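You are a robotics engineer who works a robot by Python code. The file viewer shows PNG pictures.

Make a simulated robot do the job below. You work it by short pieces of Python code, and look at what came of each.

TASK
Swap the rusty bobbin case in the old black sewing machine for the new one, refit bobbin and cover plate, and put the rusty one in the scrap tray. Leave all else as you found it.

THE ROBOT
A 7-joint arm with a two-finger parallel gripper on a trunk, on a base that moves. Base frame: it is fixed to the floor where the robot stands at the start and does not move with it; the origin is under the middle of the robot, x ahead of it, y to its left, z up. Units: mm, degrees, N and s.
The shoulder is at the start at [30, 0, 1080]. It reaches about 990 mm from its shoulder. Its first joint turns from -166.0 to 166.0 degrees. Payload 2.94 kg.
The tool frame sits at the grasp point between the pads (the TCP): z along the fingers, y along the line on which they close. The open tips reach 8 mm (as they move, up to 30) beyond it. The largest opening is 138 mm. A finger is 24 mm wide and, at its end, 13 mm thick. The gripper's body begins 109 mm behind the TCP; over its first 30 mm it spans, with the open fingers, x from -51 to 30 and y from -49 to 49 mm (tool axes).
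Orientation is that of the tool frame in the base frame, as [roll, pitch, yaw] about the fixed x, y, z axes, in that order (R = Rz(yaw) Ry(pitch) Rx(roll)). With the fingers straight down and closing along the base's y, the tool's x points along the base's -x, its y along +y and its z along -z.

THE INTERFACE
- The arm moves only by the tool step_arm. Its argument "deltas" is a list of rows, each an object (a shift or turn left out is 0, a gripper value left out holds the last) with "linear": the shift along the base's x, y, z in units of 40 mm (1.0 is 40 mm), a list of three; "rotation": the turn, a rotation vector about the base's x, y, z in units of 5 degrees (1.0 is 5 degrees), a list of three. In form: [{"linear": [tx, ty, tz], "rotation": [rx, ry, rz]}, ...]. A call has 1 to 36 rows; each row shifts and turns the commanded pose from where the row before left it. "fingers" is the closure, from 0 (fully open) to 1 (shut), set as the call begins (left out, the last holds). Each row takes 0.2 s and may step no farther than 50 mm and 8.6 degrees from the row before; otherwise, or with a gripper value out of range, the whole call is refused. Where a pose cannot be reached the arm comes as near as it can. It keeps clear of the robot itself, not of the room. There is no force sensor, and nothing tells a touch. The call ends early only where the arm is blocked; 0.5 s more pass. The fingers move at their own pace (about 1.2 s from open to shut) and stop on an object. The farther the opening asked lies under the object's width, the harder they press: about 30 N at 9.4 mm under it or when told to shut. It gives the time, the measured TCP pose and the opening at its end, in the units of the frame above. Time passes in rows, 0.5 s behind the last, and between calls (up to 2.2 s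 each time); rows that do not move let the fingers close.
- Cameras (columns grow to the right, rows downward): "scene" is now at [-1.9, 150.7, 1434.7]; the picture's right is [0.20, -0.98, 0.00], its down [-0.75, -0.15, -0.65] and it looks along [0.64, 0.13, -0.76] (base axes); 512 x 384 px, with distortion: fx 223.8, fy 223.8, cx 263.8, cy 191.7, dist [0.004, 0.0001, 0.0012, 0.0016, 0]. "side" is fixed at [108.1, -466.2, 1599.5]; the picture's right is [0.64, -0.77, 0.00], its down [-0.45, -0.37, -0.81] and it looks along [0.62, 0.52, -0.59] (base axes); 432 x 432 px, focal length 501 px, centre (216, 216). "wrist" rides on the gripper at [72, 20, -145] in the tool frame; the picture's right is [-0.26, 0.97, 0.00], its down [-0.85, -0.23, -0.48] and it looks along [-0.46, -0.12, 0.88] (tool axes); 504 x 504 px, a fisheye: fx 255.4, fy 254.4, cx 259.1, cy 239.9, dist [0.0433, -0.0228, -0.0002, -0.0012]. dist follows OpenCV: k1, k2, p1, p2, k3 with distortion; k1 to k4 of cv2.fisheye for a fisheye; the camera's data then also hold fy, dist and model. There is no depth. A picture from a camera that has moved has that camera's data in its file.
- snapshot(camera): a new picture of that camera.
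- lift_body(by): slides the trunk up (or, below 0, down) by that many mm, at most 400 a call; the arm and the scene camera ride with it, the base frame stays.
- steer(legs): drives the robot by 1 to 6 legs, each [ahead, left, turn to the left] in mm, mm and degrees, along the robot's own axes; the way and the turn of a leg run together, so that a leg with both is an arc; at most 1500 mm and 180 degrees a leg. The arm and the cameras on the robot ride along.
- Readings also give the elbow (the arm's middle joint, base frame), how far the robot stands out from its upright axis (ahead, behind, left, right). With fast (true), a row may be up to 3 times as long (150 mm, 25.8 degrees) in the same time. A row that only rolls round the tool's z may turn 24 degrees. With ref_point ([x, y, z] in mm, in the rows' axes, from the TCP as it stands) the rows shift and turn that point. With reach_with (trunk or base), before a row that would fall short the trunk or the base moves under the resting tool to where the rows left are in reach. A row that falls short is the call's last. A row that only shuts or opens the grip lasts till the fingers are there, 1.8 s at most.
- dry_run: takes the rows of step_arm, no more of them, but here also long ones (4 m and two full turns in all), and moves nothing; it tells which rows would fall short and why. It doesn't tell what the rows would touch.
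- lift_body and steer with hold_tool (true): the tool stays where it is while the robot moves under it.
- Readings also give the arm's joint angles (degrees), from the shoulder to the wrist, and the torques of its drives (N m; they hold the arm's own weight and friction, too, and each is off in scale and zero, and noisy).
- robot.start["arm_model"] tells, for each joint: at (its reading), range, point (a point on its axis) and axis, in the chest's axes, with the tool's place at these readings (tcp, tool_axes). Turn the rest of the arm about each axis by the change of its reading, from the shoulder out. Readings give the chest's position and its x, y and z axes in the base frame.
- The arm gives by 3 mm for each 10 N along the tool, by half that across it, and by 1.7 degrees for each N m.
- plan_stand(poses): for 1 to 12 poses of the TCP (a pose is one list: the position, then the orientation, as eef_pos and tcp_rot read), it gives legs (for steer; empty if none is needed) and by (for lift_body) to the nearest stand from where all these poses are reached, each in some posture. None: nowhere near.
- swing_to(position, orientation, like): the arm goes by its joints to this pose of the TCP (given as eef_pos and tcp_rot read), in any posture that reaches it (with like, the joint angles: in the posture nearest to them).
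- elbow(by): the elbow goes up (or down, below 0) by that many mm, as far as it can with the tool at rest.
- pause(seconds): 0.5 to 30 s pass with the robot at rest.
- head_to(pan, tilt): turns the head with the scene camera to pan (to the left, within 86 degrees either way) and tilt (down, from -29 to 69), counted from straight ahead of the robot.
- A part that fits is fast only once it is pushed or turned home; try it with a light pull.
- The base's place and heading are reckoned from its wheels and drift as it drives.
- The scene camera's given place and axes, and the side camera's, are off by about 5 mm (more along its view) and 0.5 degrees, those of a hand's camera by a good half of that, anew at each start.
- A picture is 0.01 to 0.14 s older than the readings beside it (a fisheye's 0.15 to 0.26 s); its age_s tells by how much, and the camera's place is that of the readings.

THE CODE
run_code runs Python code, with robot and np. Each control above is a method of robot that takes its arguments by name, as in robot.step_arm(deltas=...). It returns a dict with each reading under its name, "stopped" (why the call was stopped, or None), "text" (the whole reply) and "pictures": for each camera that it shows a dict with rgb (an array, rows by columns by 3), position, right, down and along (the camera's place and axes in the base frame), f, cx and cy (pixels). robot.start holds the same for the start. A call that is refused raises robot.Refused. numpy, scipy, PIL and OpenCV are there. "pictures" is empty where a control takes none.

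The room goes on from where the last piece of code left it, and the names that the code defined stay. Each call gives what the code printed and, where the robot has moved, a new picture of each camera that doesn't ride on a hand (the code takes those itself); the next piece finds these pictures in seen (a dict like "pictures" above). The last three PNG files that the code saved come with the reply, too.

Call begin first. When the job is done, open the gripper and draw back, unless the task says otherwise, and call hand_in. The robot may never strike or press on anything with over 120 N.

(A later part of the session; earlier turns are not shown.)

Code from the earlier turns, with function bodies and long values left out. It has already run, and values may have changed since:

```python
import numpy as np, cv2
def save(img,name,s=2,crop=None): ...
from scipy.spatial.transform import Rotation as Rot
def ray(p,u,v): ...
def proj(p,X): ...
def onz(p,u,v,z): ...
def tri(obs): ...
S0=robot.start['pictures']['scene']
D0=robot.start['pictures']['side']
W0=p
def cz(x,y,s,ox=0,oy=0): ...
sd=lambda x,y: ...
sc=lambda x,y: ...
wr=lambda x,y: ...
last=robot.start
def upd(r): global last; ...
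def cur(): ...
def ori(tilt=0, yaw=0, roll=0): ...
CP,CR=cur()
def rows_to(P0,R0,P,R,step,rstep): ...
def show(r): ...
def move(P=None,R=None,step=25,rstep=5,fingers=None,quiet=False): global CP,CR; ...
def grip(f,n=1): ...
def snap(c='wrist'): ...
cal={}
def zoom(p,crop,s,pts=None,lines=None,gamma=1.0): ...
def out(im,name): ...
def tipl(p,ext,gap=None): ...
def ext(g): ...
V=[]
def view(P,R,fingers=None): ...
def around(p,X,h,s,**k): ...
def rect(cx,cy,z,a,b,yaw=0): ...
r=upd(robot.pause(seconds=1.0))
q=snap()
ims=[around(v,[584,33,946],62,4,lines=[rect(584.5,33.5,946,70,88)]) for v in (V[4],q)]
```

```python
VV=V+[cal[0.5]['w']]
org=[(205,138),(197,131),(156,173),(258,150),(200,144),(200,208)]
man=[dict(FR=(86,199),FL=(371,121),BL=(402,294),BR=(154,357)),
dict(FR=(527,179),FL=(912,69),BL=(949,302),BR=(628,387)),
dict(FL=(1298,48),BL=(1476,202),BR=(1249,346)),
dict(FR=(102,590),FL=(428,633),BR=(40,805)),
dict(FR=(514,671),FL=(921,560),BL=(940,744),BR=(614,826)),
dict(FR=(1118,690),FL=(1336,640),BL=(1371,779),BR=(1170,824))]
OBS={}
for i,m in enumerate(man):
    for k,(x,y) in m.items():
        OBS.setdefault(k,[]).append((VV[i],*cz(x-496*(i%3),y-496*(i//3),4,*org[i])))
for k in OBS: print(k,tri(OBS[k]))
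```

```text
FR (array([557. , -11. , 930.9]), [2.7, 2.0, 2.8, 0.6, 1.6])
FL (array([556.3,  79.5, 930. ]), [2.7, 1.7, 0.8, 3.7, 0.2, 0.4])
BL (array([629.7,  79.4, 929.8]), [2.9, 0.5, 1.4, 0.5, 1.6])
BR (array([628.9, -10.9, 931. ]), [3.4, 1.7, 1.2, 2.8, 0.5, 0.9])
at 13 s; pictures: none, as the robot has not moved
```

```python
def snap(c='wrist'):
    r=upd(robot.snapshot(camera=c)); p=r['pictures'][c]; p['tcp']=cur(); p['gap']=last['finger_gap']; p['cmd']=(CP.copy(),CR); return p
def view(P=None,R=None,fingers=None,L=None):
    move(P,R,fingers=fingers,quiet=True); r=upd(robot.pause(seconds=0.8))
    p=snap('wrist'); p['side']=snap('side'); p['scene']=snap('scene')
    P_,R_=p['tcp']
    print('view',P_,'err',(P_-CP).round(1),np.degrees((R_*CR.inv()).as_rotvec()).round(2),'cam',R_.inv().apply(p['position']-P_).round(1),'gap',p['gap'])
    (V if L is None else L).append(p); return p
V=[]
view([540,33,1000],ori(35),fingers=0.1)
view([560,33,1000],ori(20))
view([530,110,1020],ori(20,-30))
view([530,-45,1020],ori(20,30))
view([520,33,1020],ori(20,0,20))
view([520,33,1020],ori(20,0,-20))
view([520,33,1020],ori(0))
view([520,33,1200],ori(0))
view([600,33,1200],ori(-10))
out(np.vstack([np.hstack([v['rgb'] for v in V[i:i+3]]) for i in (0,3,6)]),'a.png')
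```

```text
view [ 539.8   33.1 1000.6] err [-0.2  0.1  0.6] [-0.08  0.   -0.16] cam [  71.6   19.  -144.2] gap 123.4
view [ 558.6   33.1 1000.6] err [-1.4  0.1  0.6] [ 0.09  0.1  -0.07] cam [  71.8   18.2 -143.2] gap 123.4
view [ 528.8  110.3 1022. ] err [-1.2  0.3  2. ] [-0.15 -0.26  0.1 ] cam [  73.1   18.1 -143. ] gap 123.4
view [ 528.9  -45.2 1022.2] err [-1.1 -0.2  2.2] [ 0.2  -0.35  0.1 ] cam [  71.9   20.  -143.8] gap 123.4
view [ 517.    31.5 1021.6] err [-3.  -1.5  1.6] [-0.   0.1  0.2] cam [  71.    20.3 -143.7] gap 123.4
view [ 520.    32.1 1020.1] err [ 0.  -0.9  0.1] [ 0.   0.1 -0.1] cam [  72.3   19.7 -144.8] gap 123.4
view [ 520.4   32.6 1020.9] err [ 0.4 -0.4  0.9] [-0.3 -0.3 -0. ] cam [  73.1   19.5 -144.4] gap 123.4
view [ 519.4   33.3 1200.5] err [-0.6  0.3  0.5] [-0.2 -0.   0.1] cam [  73.6   19.  -144. ] gap 123.4
view [ 578.6   32.9 1201.2] err [-21.4  -0.1   1.2] [ 0.1  -2.5   0.18] cam [  72.2   18.3 -142.9] gap 123.4
at 36 s; pictures: scene, side, a.png
```

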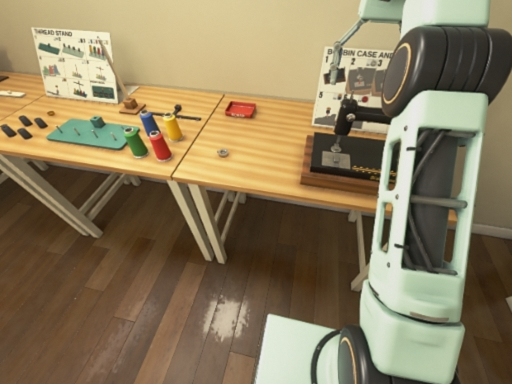

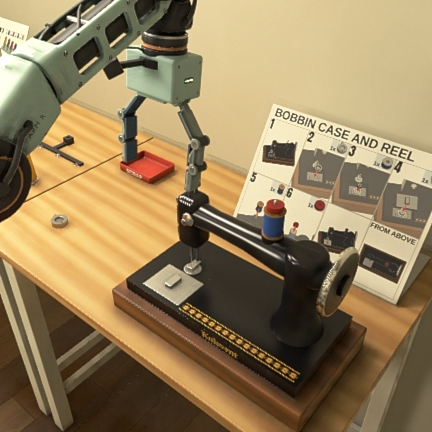

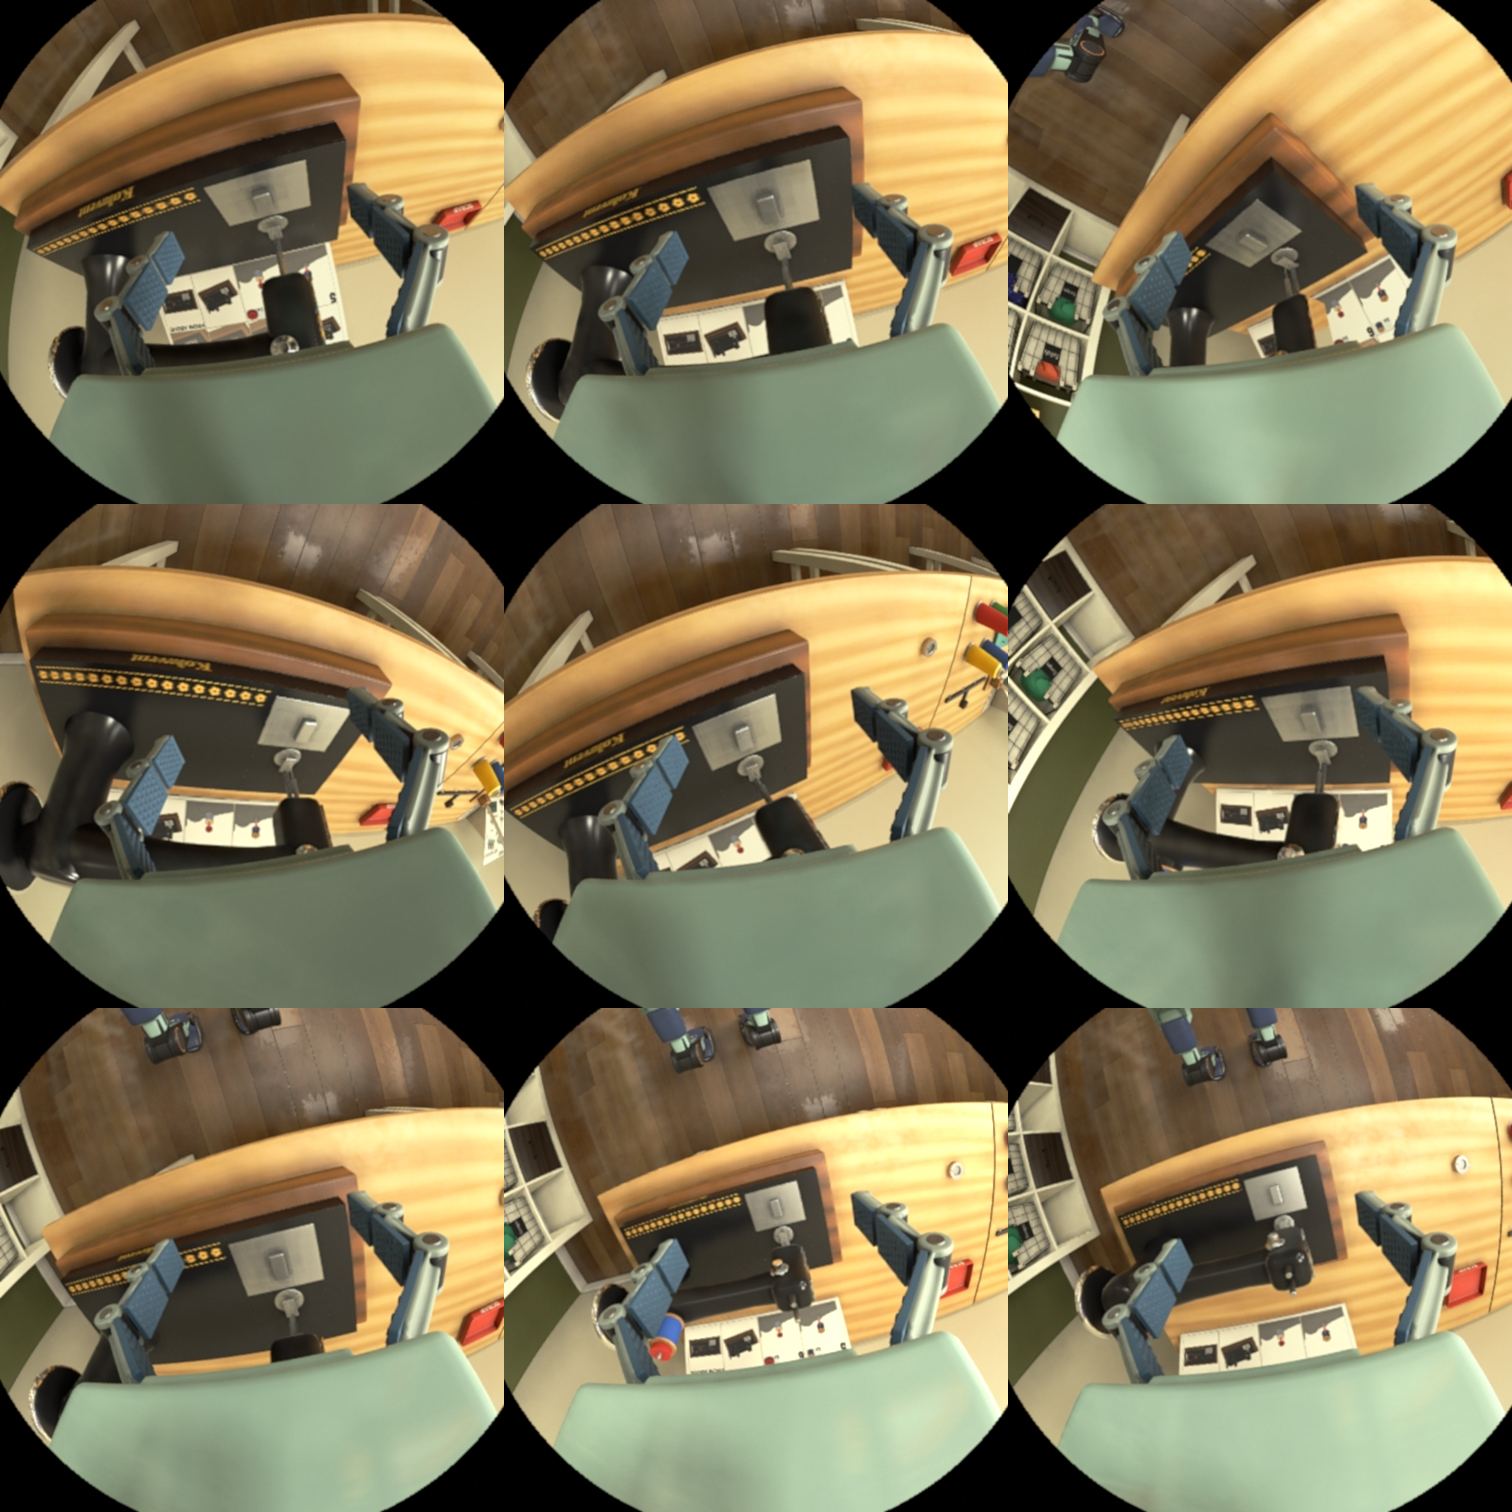

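```python
from scipy.ndimage import map_coordinates, gaussian_filter
from scipy.optimize import least_squares
CP,CR=cur()
r=move([520,33,1200],ori(0))
print(r['text'])
def gray(p):
    if 'g' not in p: p['g']=p['rgb'].astype(float).mean(2)
    return p['g']
def edgepts(p,L,w=6,sign=-1,thr=8,center=None,chan=None):
    # L: 3D polyline; returns subpixel edge pts along normals; sign -1: bright inside -> dark outside
    g=gray(p) if chan is None else chan
    q=proj(p,L); t=np.gradient(q,axis=0); t/=np.linalg.norm(t,axis=1)[:,None]
    n=np.stack([t[:,1],-t[:,0]],1)
    c=proj(p,center)[0]
    n*=np.sign(((q-c)*n).sum(1))[:,None]
    s=np.arange(-w,w+.01,.25); res=[]
    for i in range(len(q)):
        prof=np.mean([map_coordinates(g,[(q[i,1]+s*n[i,1]+k*t[i,1]),(q[i,0]+s*n[i,0]+k*t[i,0])],order=3,prefilter=False) for k in(-1,0,1)],0)
        d=np.gradient(prof,s)*sign; j=np.argmax(d)
        if 0<j<len(s)-1 and d[j]>thr:
            dj=.5*(d[j-1]-d[j+1])/(d[j-1]-2*d[j]+d[j+1])
            res.append((i,q[i]+(s[j]+.25*dj)*n[i],n[i]))
    return res
def redges(cx,cy,z,a,b,yaw,N=12):
    C=np.array([[a,b,0],[a,-b,0],[-a,-b,0],[-a,b,0],[a,b,0]])/2
    return [Rot.from_euler('z',yaw,degrees=True).apply(C[i]+np.linspace(.1,.9,N)[:,None]*(C[i+1]-C[i]))+[cx,cy,z] for i in range(4)]
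pl0=[593,34.3,930.5,72.5,90.4,0]
E=[[edgepts(v,L,6,center=pl0[:3]) for L in redges(*pl0)] for v in V]
def camof(v,m,d=np.zeros(6),src='tcp'):
    P,R=v[src]
    R=Rot.from_rotvec(np.radians(d[3:]))*R; P=P+d[:3]
    Rm=Rot.from_rotvec(np.radians(m[3:]))
    q=dict(v); q['position']=P+R.apply(CAM0+m[:3])
    A=(R*Rm).apply(AX0); q['right'],q['down'],q['along']=A
    return q
CAM0=np.mean([v['tcp'][1].inv().apply(v['position']-v['tcp'][0]) for v in V],0)
AX0=np.mean([v['tcp'][1].inv().apply(np.array([v['right'],v['down'],v['along']])) for v in V],0)
u,_,vt=np.linalg.svd(AX0);AX0=u@vt
print(CAM0,AX0)
def res(x,pr=False):
    pl=x[:6];m=x[6:12];o=[]
    Ls=redges(*pl)
    for i,v in enumerate(V):
        d=x[12+6*i:18+6*i]; c=camof(v,m,d); rr=[]
        for L,e in zip(Ls,E[i]):
            q=proj(c,L)
            rr+=[(q[j]-pt)@n for j,pt,n in e]
        if pr: print(i,len(rr),np.median(np.abs(rr)).round(2),d.round(2))
        o+=list(np.array(rr)/0.5)+list(d[:3]/0.5)+list(d[3:]/0.1)
    o+=list(m[:3]/2)+list(m[3:]/0.3)
    return np.array(o)
sol=least_squares(res,np.r_[pl0,np.zeros(6+6*len(V))],loss='soft_l1')
res(sol.x,True); print(sol.x[:6].round(2),sol.x[6:12].round(2))
ims=[around(camof(v,sol.x[6:12]),[593,33,931],62,4,lines=[rect(*sol.x[:6])]) for v in V]
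out(np.vstack([np.hstack(ims[i:i+3]) for i in (0,3,6)]),'a.png')
```

```text
t 36.6 pos [520.8, 33.5, 1199.1] rot [-179.8, 0.2, 179.8] gap 123.4 stop None
   err [ 0.8  0.5 -0.9] [-0.2 -0.2 -0.2]
clock: 36.6
eef_pos: [520.8, 33.5, 1199.1]
tcp_rot: [-179.8, 0.2, 179.8]
finger_gap: 123.4
joint angles: [-4.4, 18.1, -0.7, 67.5, 0.0, 94.3, 4.0]
joint torques: [-1.02, -15.4, -0.22, -9.22, -0.18, 0.31, 0.03]
elbow: [173.9, 10.5, 1412.1]
joints allow a turn about the tool's z of: [170.0, -180.0]
trunk travel left (down, up): [-300.0, 154.0]
robot x, y, heading: [1.6, 0.3, -0.3]
stands out: [571.0, 283.0, 283.0, 283.0]
chest position: [0.2, -1.1, 1079.0]
chest axes: [[1.0, 0.0, -0.0004], [0.0, 1.0, 0.0], [0.0004, 0.0, 1.0]]
head pan, tilt: [11.4, 49.6]
[  72.29033713   19.13652295 -143.76015705] [[-2.61957877e-01  9.65079308e-01 -3.21919115e-05]
 [-8.48714170e-01 -2.30387995e-01 -4.76031122e-01]
 [-4.59415202e-01 -1.24672780e-01  8.79428434e-01]]
0 48 0.08 [-0.49 -0.2   0.02 -0.    0.   -0.01]
1 48 0.06 [ 0.2  -0.58  0.27 -0.01 -0.02 -0.03]
2 48 0.1 [-0.11 -0.08 -0.23  0.03  0.01 -0.01]
3 48 0.13 [-0.   -0.15 -0.5  -0.01  0.08  0.01]
4 48 0.13 [ 1.13  0.88  0.26  0.05 -0.01  0.01]
5 48 0.06 [-0.03  0.73  0.12  0.02 -0.02  0.04]
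6 48 0.06 [-1.41  0.85  0.06  0.03  0.02  0.02]
7 48 0.07 [ 0.03 -0.2  -0.01 -0.03 -0.01 -0.02]
8 48 0.09 [ 0.35 -0.38 -0.09 -0.07 -0.07  0.  ]
[5.9338e+02 3.1710e+01 9.3344e+02 7.2180e+01 9.0360e+01 3.7000e-01] [-0.72 -2.28 -0.97 -0.1  -0.3   0.22]
crop origin 200 132 scale 4
crop origin 202 140 scale 4
crop origin 183 173 scale 4
crop origin 242 159 scale 4
crop origin 176 167 scale 4
crop origin 244 149 scale 4
crop origin 218 189 scale 4
crop origin 210 136 scale 4
crop origin 206 123 scale 4
at 37 s; pictures: scene, side, a.png
```

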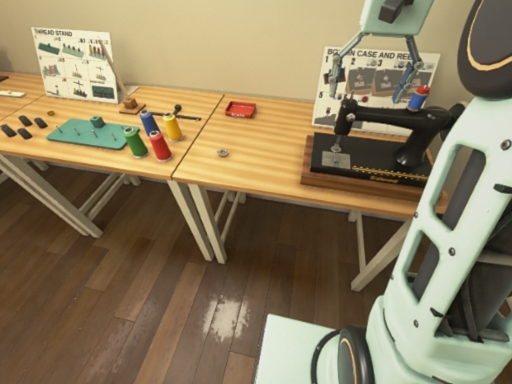

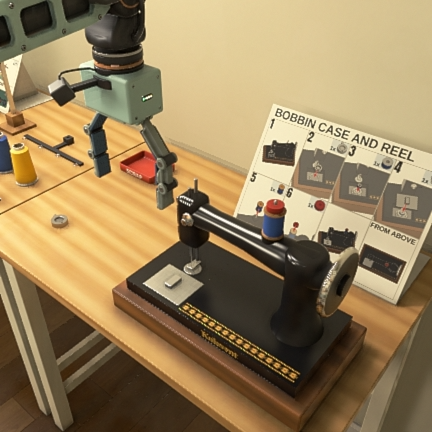

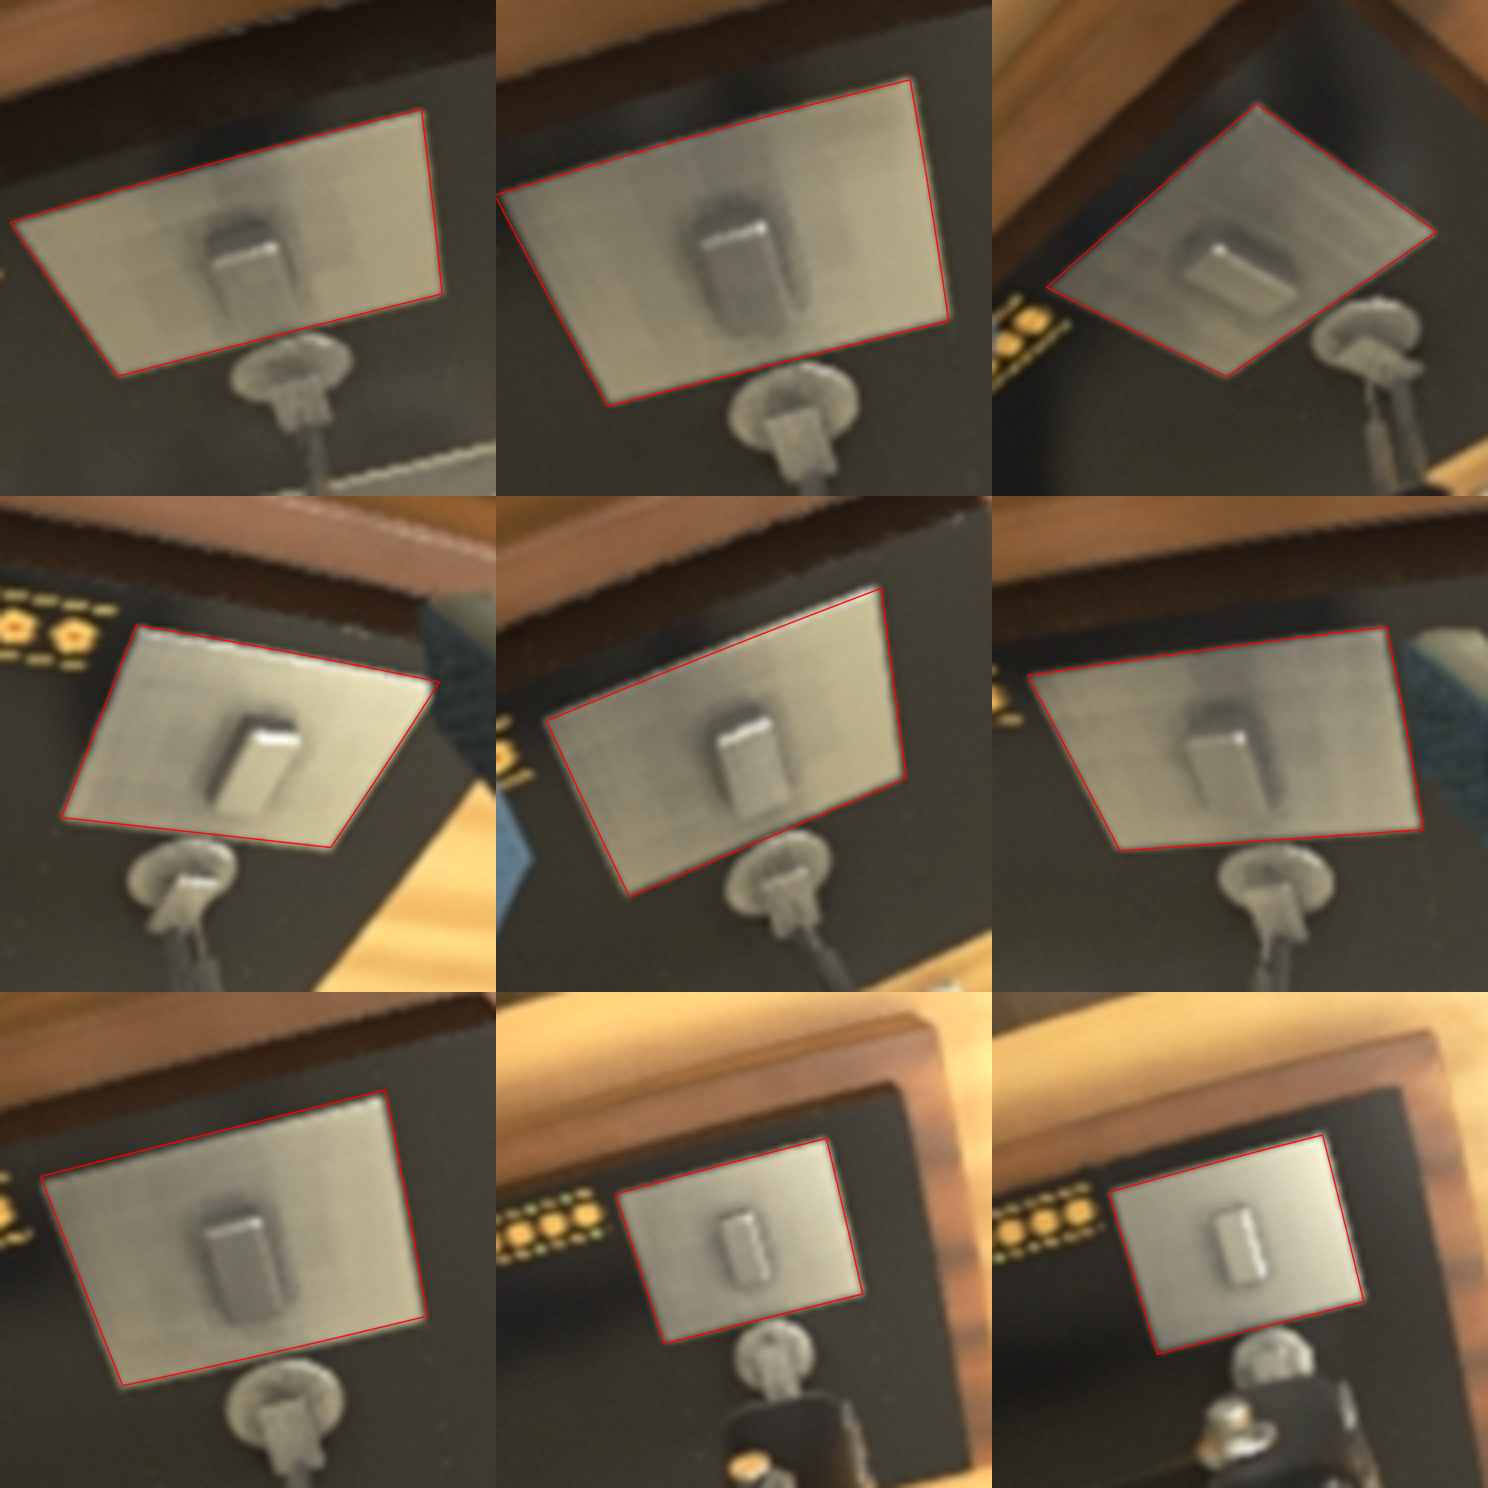

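```python
M=sol.x[6:12].copy()
W0['tcp']=(np.array(robot.start['eef_pos']),Rot.from_euler('xyz',robot.start['tcp_rot'],degrees=True));W0['gap']=137.9
FV=[cal[1.0]['w'],cal[0.85]['w'],cal[0.7]['w'],cal[0.5]['w'],V[6],W0]
def fz(v,m,s):
    c=camof(v,m); P,R=v['tcp']; g=v['gap']
    return around(c,P+R.apply([14,s*(g/2+7),ext(g)-22]),32,8,lines=tipl(c,ext(g)))
out(np.vstack([np.hstack([fz(v,M,s) for v in FV[:3]]) for s in(-1,1)]),'a.png')
out(np.vstack([np.hstack([fz(v,M,s) for v in FV[3:]]) for s in(-1,1)]),'b.png')
```

```text
crop origin 214 180 scale 8
crop origin 199 183 scale 8
crop origin 185 186 scale 8
crop origin 236 175 scale 8
crop origin 251 169 scale 8
crop origin 266 165 scale 8
crop origin 165 193 scale 8
crop origin 123 212 scale 8
crop origin 110 220 scale 8
crop origin 288 161 scale 8
crop origin 337 158 scale 8
crop origin 353 159 scale 8
at 37 s; pictures: a.png, b.png
```

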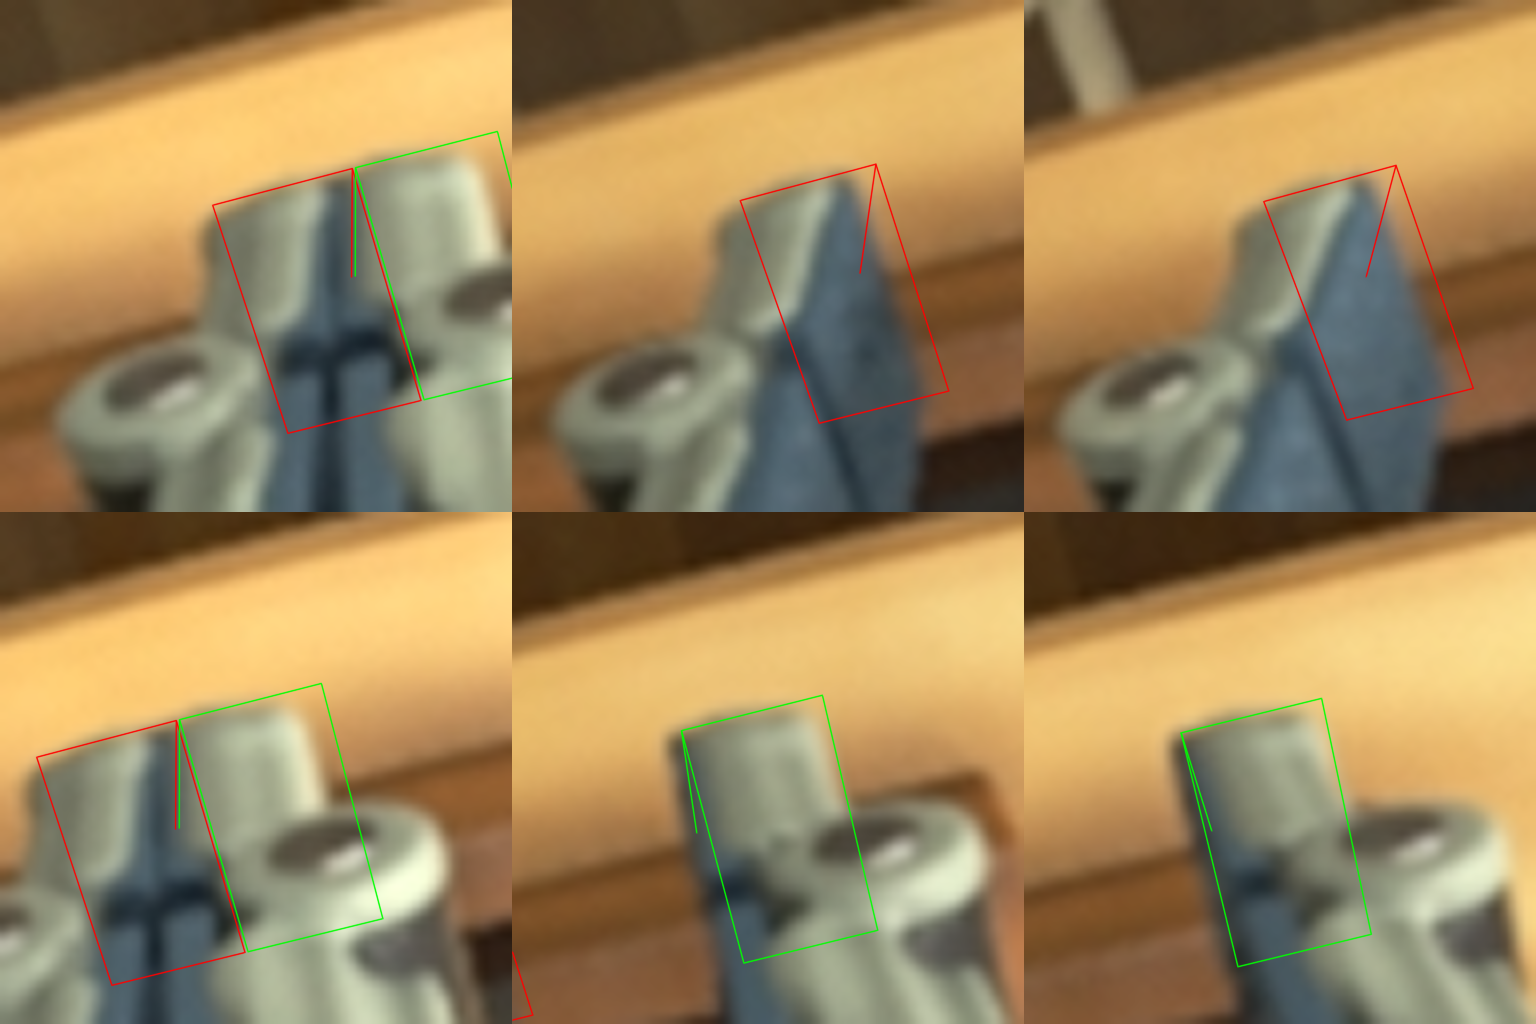

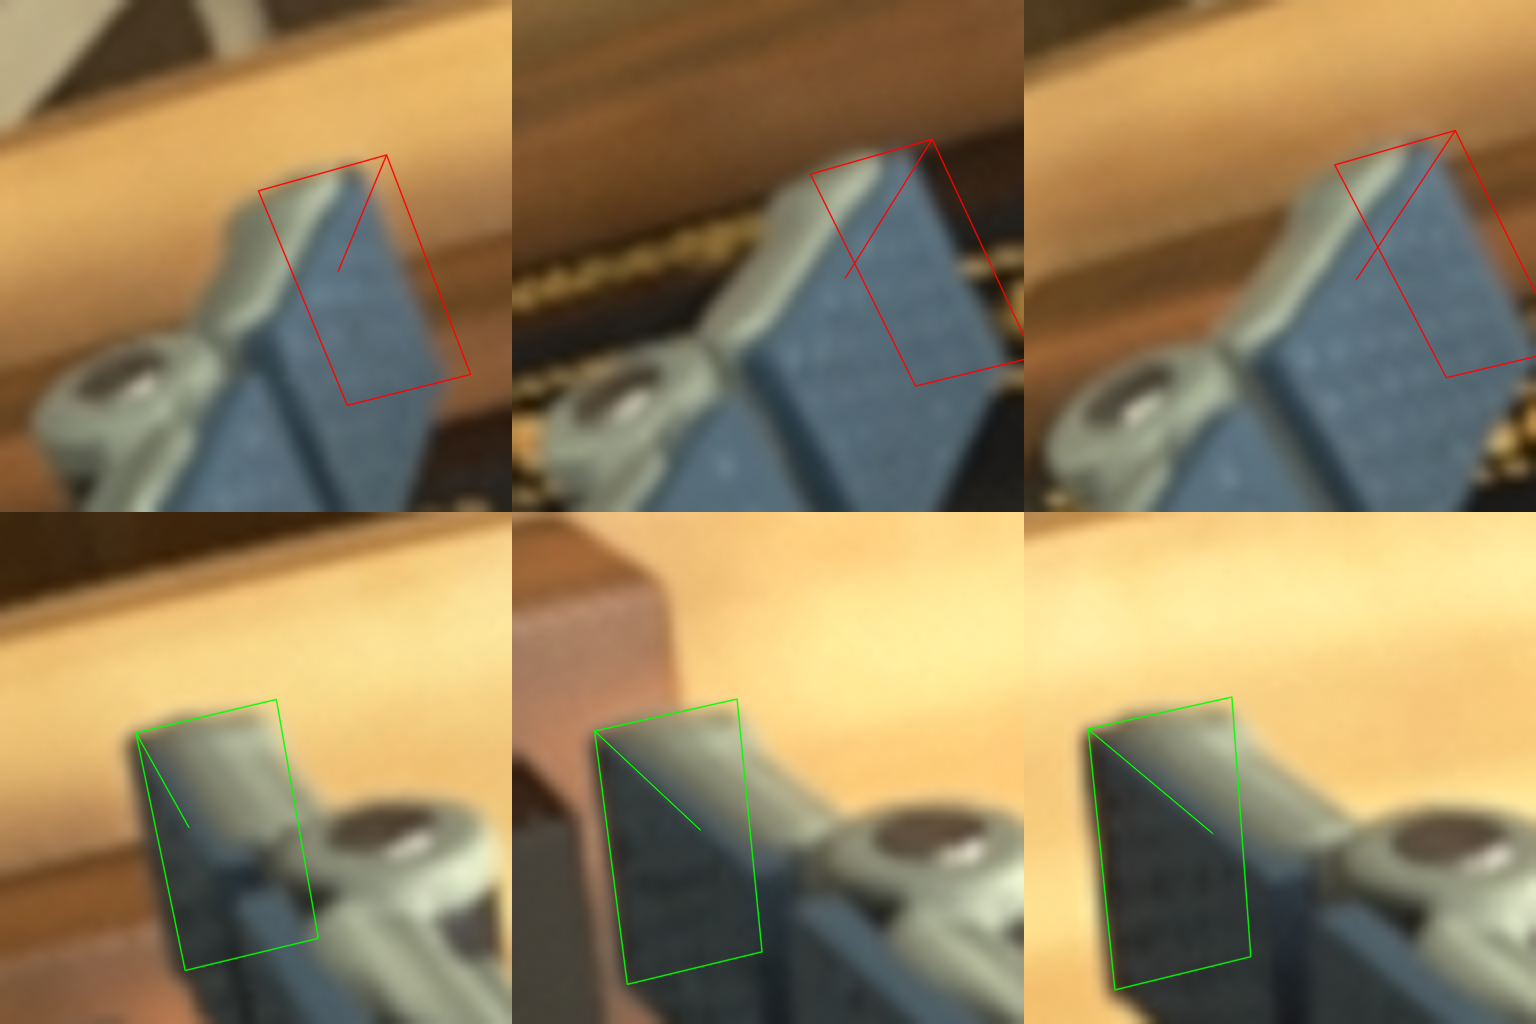

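```python
orgF={(-1,0):(214,180),(-1,1):(199,183),(-1,2):(185,186),(1,0):(236,175),(1,1):(251,169),(1,2):(266,165),(-1,3):(165,193),(-1,4):(123,212),(-1,5):(110,220),(1,3):(288,161),(1,4):(337,158),(1,5):(353,159)}
pins={(-1,0):(155,379),(-1,1):(132,376),(-1,2):(127,382),(1,0):(321,337),(1,1):(355,330),(1,2):(371,325),(-1,3):(121,381),(-1,4):(104,393),(-1,5):(103,398),(1,3):(382,318),(1,4):(420,325),(1,5):(426,330)}
near={(-1,1):(336,172),(-1,2):(343,174),(-1,3):(357,163),(-1,4):(393,145),(-1,5):(406,137),(1,1):(156,224),(1,2):(145,225),(1,3):(125,226),(1,4):(78,221),(1,5):(57,220)}
far={(-1,1):(410,397),(-1,2):(422,390),(-1,3):(445,380),(-1,4):(496,365),(1,4):(112,478),(1,5):(86,481)}
toolv=dict(W0); toolv['tcp']=(np.zeros(3),Rot.identity())
def fres(m,z):
    c=camof(toolv,m);o=[]
    for D,fn in ((pins,lambda s,g:[z[0],s*(g/2+z[1]),ext(g)-z[2]]),(near,lambda s,g:[12+z[4],s*(g/2+z[3]),ext(g)]),(far,lambda s,g:[-12-z[4],s*(g/2+z[3]),ext(g)])):
        for (s,i),uv in D.items():
            if i==0: continue
            o+=list(proj(c,fn(s,FV[i]['gap']))[0]-cz(*uv,8,*orgF[(s,i)]))
    return np.array(o)
def res2(x): return np.r_[res(x[:-5]),fres(x[6:12],x[-5:])/0.6,x[-2]/1,x[-1]/0.5]
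sol2=least_squares(res2,np.r_[sol.x,15,8,30,0,0],loss='soft_l1')
res(sol2.x[:-5],True); print(sol2.x[:6].round(2),sol2.x[6:12].round(2),sol2.x[-5:].round(2)); print(fres(sol2.x[6:12],sol2.x[-5:]).round(1))
M=sol2.x[6:12].copy(); PL=sol2.x[:6].copy()
C=np.linalg.inv(sol2.jac.T@sol2.jac); print(np.sqrt(np.diag(C))[:12].round(2))
VC=[camof(v,M,sol2.x[12+6*i:18+6*i]) for i,v in enumerate(V)]
def box(cx,cy,z0,z1,a,b,yaw=0):
    t=rect(cx,cy,z1,a,b,yaw); bt=rect(cx,cy,z0,a,b,yaw)
    return [t,bt]
ims=[around(v,[593,33,937],31,8,lines=box(PL[0],PL[1],PL[2],PL[2]+9,30,14,PL[5])) for v in VC]
out(np.vstack([np.hstack(ims[i:i+3]) for i in (0,3,6)]),'a.png')
```

```text
0 48 0.08 [-0.66 -0.31 -0.02 -0.01  0.01 -0.01]
1 48 0.07 [ 0.13 -0.71  0.33 -0.01 -0.02 -0.03]
2 48 0.09 [-0.61 -0.04 -0.41  0.04  0.03 -0.02]
3 48 0.15 [ 0.47 -0.16 -0.27 -0.02  0.05 -0.  ]
4 48 0.13 [1.15 0.66 0.   0.04 0.   0.01]
5 48 0.09 [-0.05  0.92  0.4   0.01 -0.03  0.04]
6 48 0.06 [-1.18  0.78  0.13  0.03  0.01  0.02]
7 48 0.07 [ 0.07 -0.13 -0.03 -0.02 -0.02 -0.01]
8 48 0.09 [ 0.39 -0.32 -0.11 -0.06 -0.07  0.  ]
[5.9362e+02 3.3170e+01 9.3310e+02 7.2040e+01 9.0170e+01 3.3000e-01] [-0.98 -0.41  0.07 -0.03 -0.33  0.26] [13.   14.07 36.82  0.73 -0.08]
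[ 0.1  0.3 -0.2 -0.   0.1 -0.2 -0.3 -0.1 -0.3 -0.3  0.3 -0.  -0.1 -0.
  0.2  0.2 -0.5  0.   0.3  0.2  0.1 -0.   0.3 -0.1  0.4 -0.   0.   0.4
 -0.3  0.3  0.4 -0.3  0.3 -0.2  0.2 -0.3 -0.3  0.1  0.1 -0.1  0.2  0.1
  0.2  0.6 -0.   0.1 -0.1 -0.1 -0.4 -0.4 -0.2 -0.1]
[0.55 0.38 0.58 0.26 0.28 0.14 0.46 0.4  0.73 0.11 0.13 0.1 ]
crop origin 231 169 scale 8
crop origin 232 175 scale 8
crop origin 213 209 scale 8
crop origin 273 194 scale 8
crop origin 207 201 scale 8
crop origin 272 184 scale 8
crop origin 247 225 scale 8
crop origin 240 168 scale 8
crop origin 236 155 scale 8
at 37 s; pictures: a.png
```

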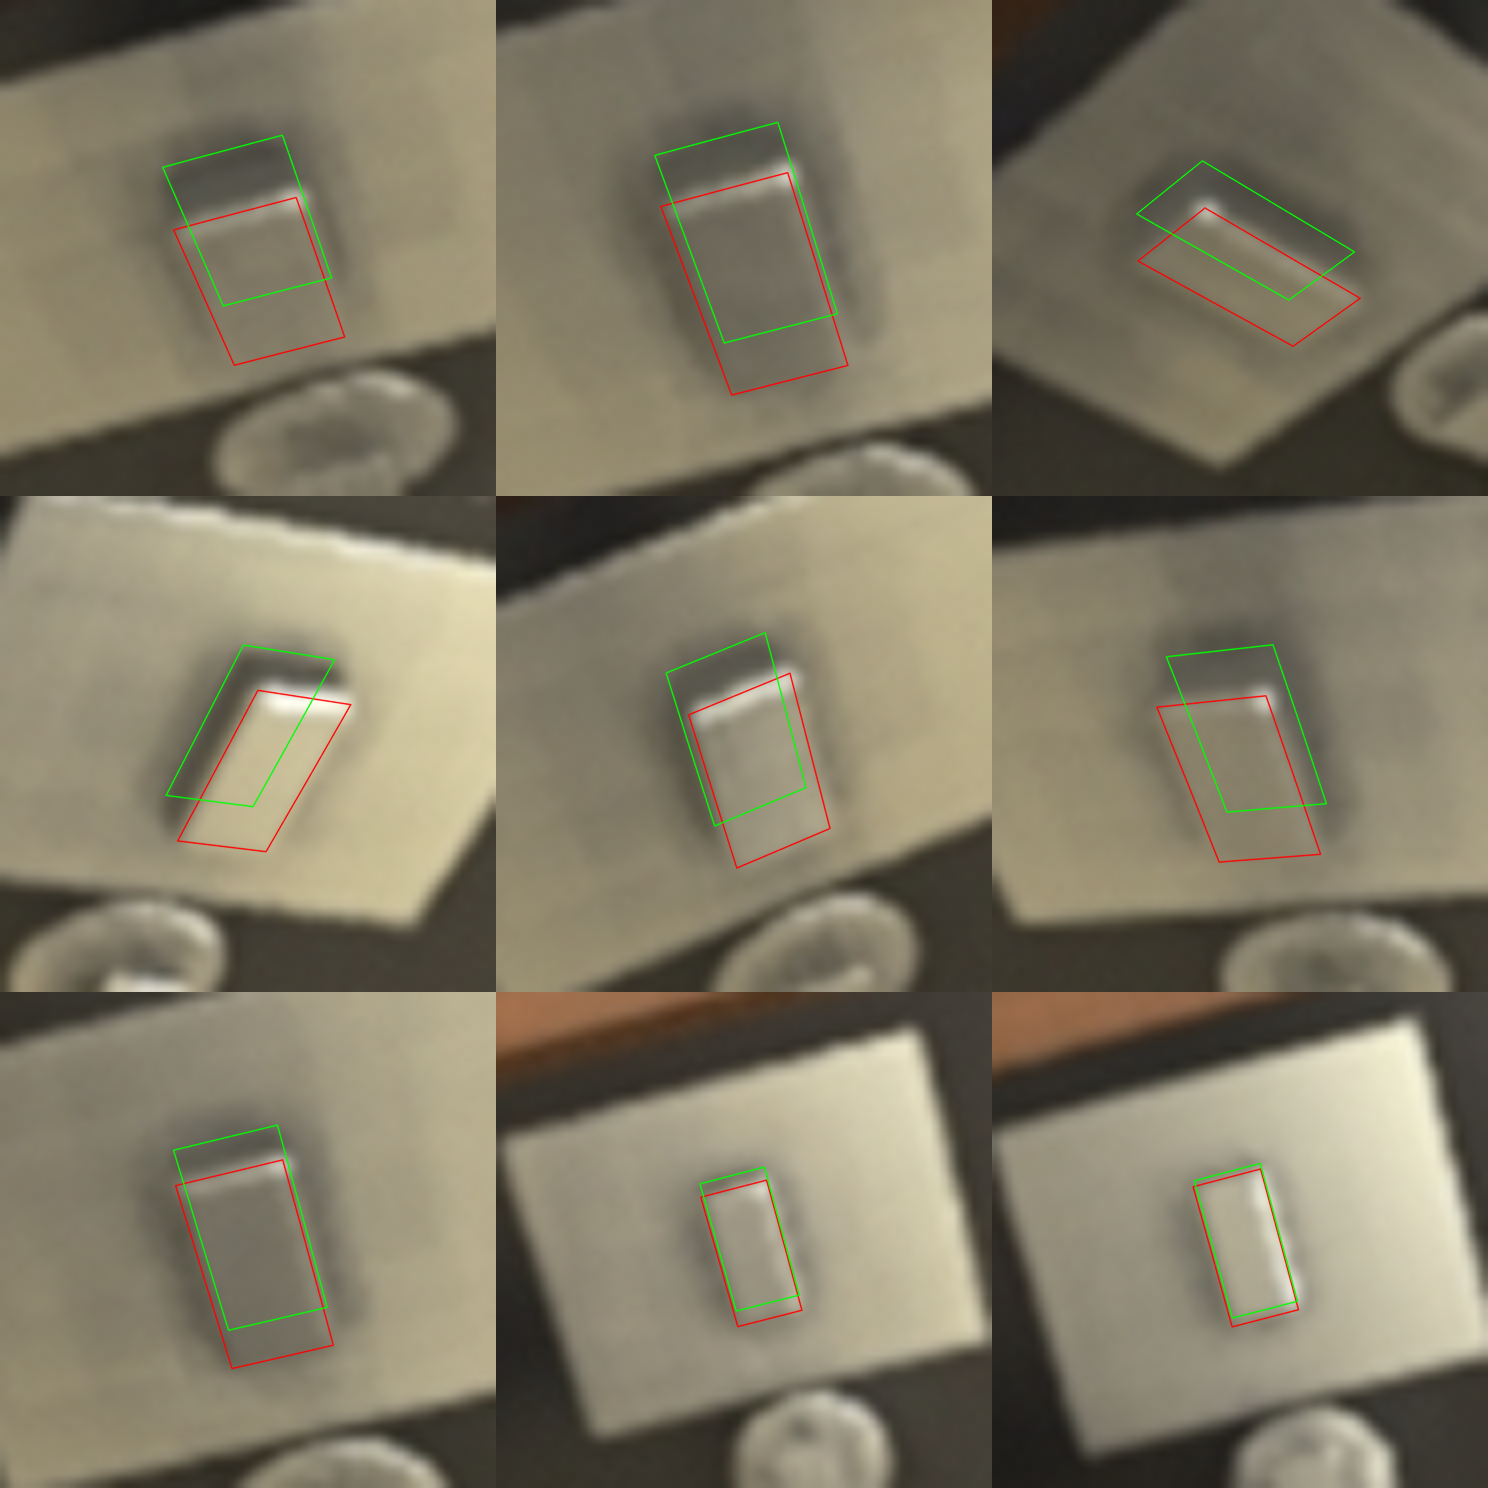

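```python
def corners(pl):
    Cc=np.array([[1,1,0],[1,-1,0],[-1,-1,0],[-1,1,0]])*[pl[3]/2,pl[4]/2,0]
    return Rot.from_euler('z',pl[5],degrees=True).apply(Cc)+pl[:3]
BL,BR,FR,FL=corners(PL)
def adj(p,d):
    q=dict(p); R=Rot.from_rotvec(np.radians(d[3:])); q['position']=np.array(p['position'])+d[:3]
    for k in('right','down','along'): q[k]=R.apply(np.array(p[k]))
    return q
P0,R0=cal[0.5]['w']['tcp']
so=[(BL,sd(697,619)[1:]),(BR,sd(868,720)[1:]),(FR,sd(740,826)[1:]),(FL,sd(564,716)[1:])]
for g,pts in ((68.8,[((12,-47.4),(392,443)),((-12,-47.4),(490,388)),((12,34.4),(163,287)),((-12,34.4),(251,238))]),(40.7,[((12,-33.4),(350,419)),((-12,-33.4),(449,365)),((12,20.4),(203,319)),((-12,20.4),(293,268))])):
    for (x,y),uv in pts: so.append((P0+R0.apply([x,y,ext(g)]),cz(*uv,7,30,200)))
f=lambda d:np.r_[np.concatenate([proj(adj(D0,d),X)[0]-uv for X,uv in so])/0.5,d[:3]/6,d[3:]/0.5]
s=least_squares(f,np.zeros(6)); DS=s.x; print(DS.round(2),f(DS).round(1))
DC=adj(D0,DS)
so2=[(BL,sc(490,447)[1:]),(BR,sc(599,459)[1:]),(FR,sc(602,517)[1:]),(FL,sc(487,503)[1:])]
f2=lambda d:np.r_[np.concatenate([proj(adj(S0,d),X)[0]-uv for X,uv in so2])/0.5,d[:3]/6,d[3:]/0.5]
s=least_squares(f2,np.zeros(6)); SS=s.x; print(SS.round(2)); SC=adj(S0,SS)
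for i in (0,3,7,8): print(i)
ims=[around(VC[i],[640,33,1060],62,4,gamma=.6) for i in (0,3,6,7,8)]+[around(DC,[640,33,1060],62,4,gamma=.6)]
out(np.vstack([np.hstack(ims[i:i+3]) for i in (0,3)]),'a.png')
```

```text
[ 3.51 -6.92 -6.23 -0.04 -0.08  0.21] [-0.3 -0.   0.2 -0.3 -0.6  0.1  0.2 -0.   1.4  0.5 -0.8 -0.2 -0.4  0.
  0.2 -0.6  1.7  0.9 -0.8  0.2 -0.4 -0.1 -0.5 -0.5  0.6 -1.2 -1.  -0.1
 -0.2  0.4]
[-1.03  1.7  -1.81  0.21  0.19  0.13]
0
3
7
8
crop origin 232 275 scale 4
crop origin 248 285 scale 4
crop origin 237 322 scale 4
crop origin 221 200 scale 4
crop origin 215 177 scale 4
crop origin 125 156 scale 4
at 37 s; pictures: a.png
```

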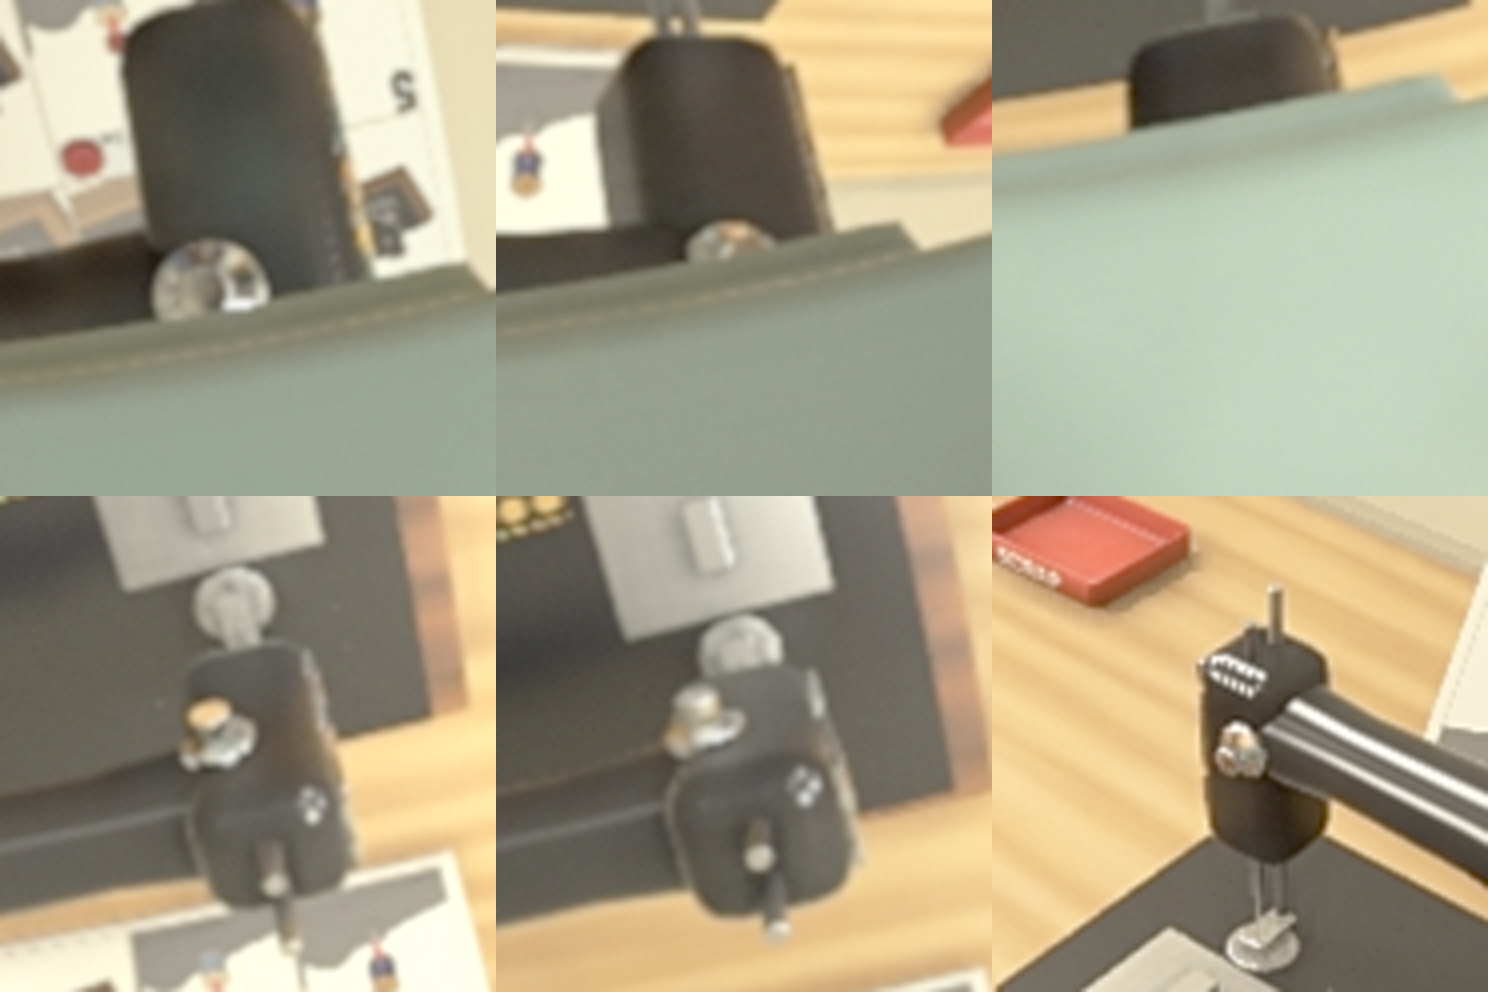

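```python
o0=lambda x,y:(VC[0],*cz(x,y,4,232,275))
o7=lambda x,y:(VC[7],*cz(x,y-496,4,221,200))
o8=lambda x,y:(VC[8],*cz(x-496,y-496,4,215,177))
od=lambda x,y:(DC,*cz(x-992,y-496,4,125,156))
print('knob tip',tri([o0(203,297),o7(207,712),o8(695,697),od(1228,757)]))
print('knob disc',tri([o0(211,295),o7(218,745),o8(705,735),od(1243,748)]))
print('pin front',tri([o7(275,882),o8(760,853),od(1250,627)]))
print('pin back',tri([o7(291,945),o8(777,928),od(1275,590)]))
print('head bottom front',tri([o0(210,5),o7(245,647),(VC[6],*cz(1220-992,28,4,237,322))]))
sd=lambda x,y:(DC,*cz(x,y,5,30,140)); sc=lambda x,y:(SC,*cz(x,y,4,200,40)); W0c=camof(W0,M); wr=lambda x,y:(W0c,*cz(x,y,2))
for n,o in dict(needleplate=[sd(814,645),sc(544,436),wr(544,586)],bedFL=[sd(483,695),sc(441,522),wr(607,458)],
  trayFL=[sd(451,115),sc(101,285)],trayFR=[sd(601,192),sc(205,293)],trayBR=[sd(722,123),sc(222,256)],trayBL=[sd(570,55),sc(122,247)],
  new=[sd(148,397),sc(94,450),wr(908,426)],basefoot=[sd(422,824),sc(402,575)]).items():
    print(n,tri(o))
```

```text
knob tip (array([ 618.4,   23. , 1069.7]), [0.3, 1.1, 0.4, 1.3])
knob disc (array([ 630.5,   23.4, 1069.1]), [0.2, 0.2, 0.2, 0.4])
pin front (array([ 647.8,   33.5, 1119.8]), [0.6, 0.7, 0.3])
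pin back (array([ 664.6,   33.8, 1130.3]), [0.4, 0.7, 0.4])
head bottom front (array([ 635.2,   35.5, 1001.4]), [0.6, 1.2, 1.5])
needleplate (array([649.3,  33.3, 933.5]), [1.5, 1.7, 0.6])
bedFL (array([544. , 112.7, 924.8]), [6.0, 5.1, 1.3])
trayFL (array([880. , 515.3, 893.4]), [1.3, 1.3])
trayFR (array([877.2, 392.1, 895.8]), [3.9, 3.9])
trayBR (array([973.7, 395.7, 891. ]), [1.2, 1.2])
trayBL (array([975.7, 520.4, 889.2]), [0.8, 0.8])
new (array([616.6, 438.1, 879.4]), [1.4, 2.0, 3.0])
basefoot (array([526.5, 135.5, 864.3]), [2.0, 2.0])
at 37 s; pictures: none, as the robot has not moved
```

```python
def dry(P,R,P0=None,R0=None):
    rows=rows_to(CP,CR,P,R,100,20)
    r=robot.dry_run(deltas=rows); print(r['text'])
_move=move
def move(P=None,R=None,step=25,rstep=5,fingers=None,quiet=False,tol=7):
    global CP,CR
    r=_move(P,R,step,rstep,fingers,quiet)
    p_,R_=cur()
    if np.linalg.norm(p_-CP)>tol:
        print(r['text']); CP,CR=cur(); raise RuntimeError('short')
    return r
dry([600,438,950],ori(15))
dry([616,438,895],ori(15))
dry([640,438,950],ori(15,30))
```

```text
every row is in reach
every row is in reach
every row is in reach
at 37 s; pictures: scene, side
```

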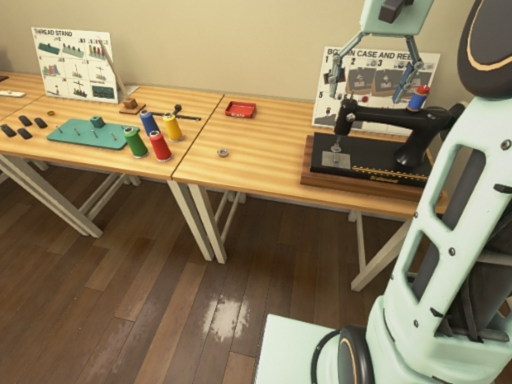

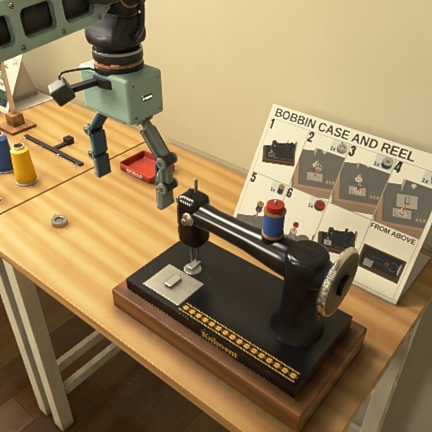

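```python
N=[]
move([520,300,1120],ori(15))
view([600,430,930],ori(15),L=N)
view([660,420,925],ori(20),L=N)
view([620,420,925],ori(25,40),L=N)
view([600,420,925],ori(35,0),L=N)
view([590,440,930],ori(25,-25),L=N)
NC=[camof(v,M) for v in N]
ims=[around(v,[616,438,877],41,6) for v in NC]
ims.append(cv2.resize(N[0]['rgb'],(492,492)))
out(np.vstack([np.hstack(ims[i:i+3]) for i in (0,3)]),'a.png')
```

```text
t 39.4 pos [520.7, 300.4, 1117.2] rot [-179.6, 15.0, 179.7] gap 123.4 stop None
   err [ 0.7  0.4 -2.8] [-0.39  0.   -0.4 ]
view [600.6 429.3 928.5] err [ 0.6 -0.7 -1.5] [-0.1  -0.1  -0.33] cam [  72.9   18.8 -144.1] gap 123.4
view [660.4 420.  923.6] err [ 0.4  0.  -1.4] [-0.09 -0.1   0.07] cam [  72.    19.6 -144.8] gap 123.4
view [621.8 419.6 923.3] err [ 1.8 -0.4 -1.7] [ 0.13 -0.15 -0.2 ] cam [  73.    19.7 -144.5] gap 123.4
view [600.9 419.3 923.2] err [ 0.9 -0.7 -1.8] [-0.  -0.3 -0. ] cam [  72.3   18.7 -144. ] gap 123.4
view [591.  439.2 927. ] err [ 1.  -0.8 -3. ] [-0.37  0.06 -0.17] cam [  71.4   19.  -144.8] gap 123.4
crop origin 230 161 scale 6
crop origin 222 90 scale 6
crop origin 237 145 scale 6
crop origin 237 143 scale 6
crop origin 230 158 scale 6
at 53 s; pictures: scene, side, a.png
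```

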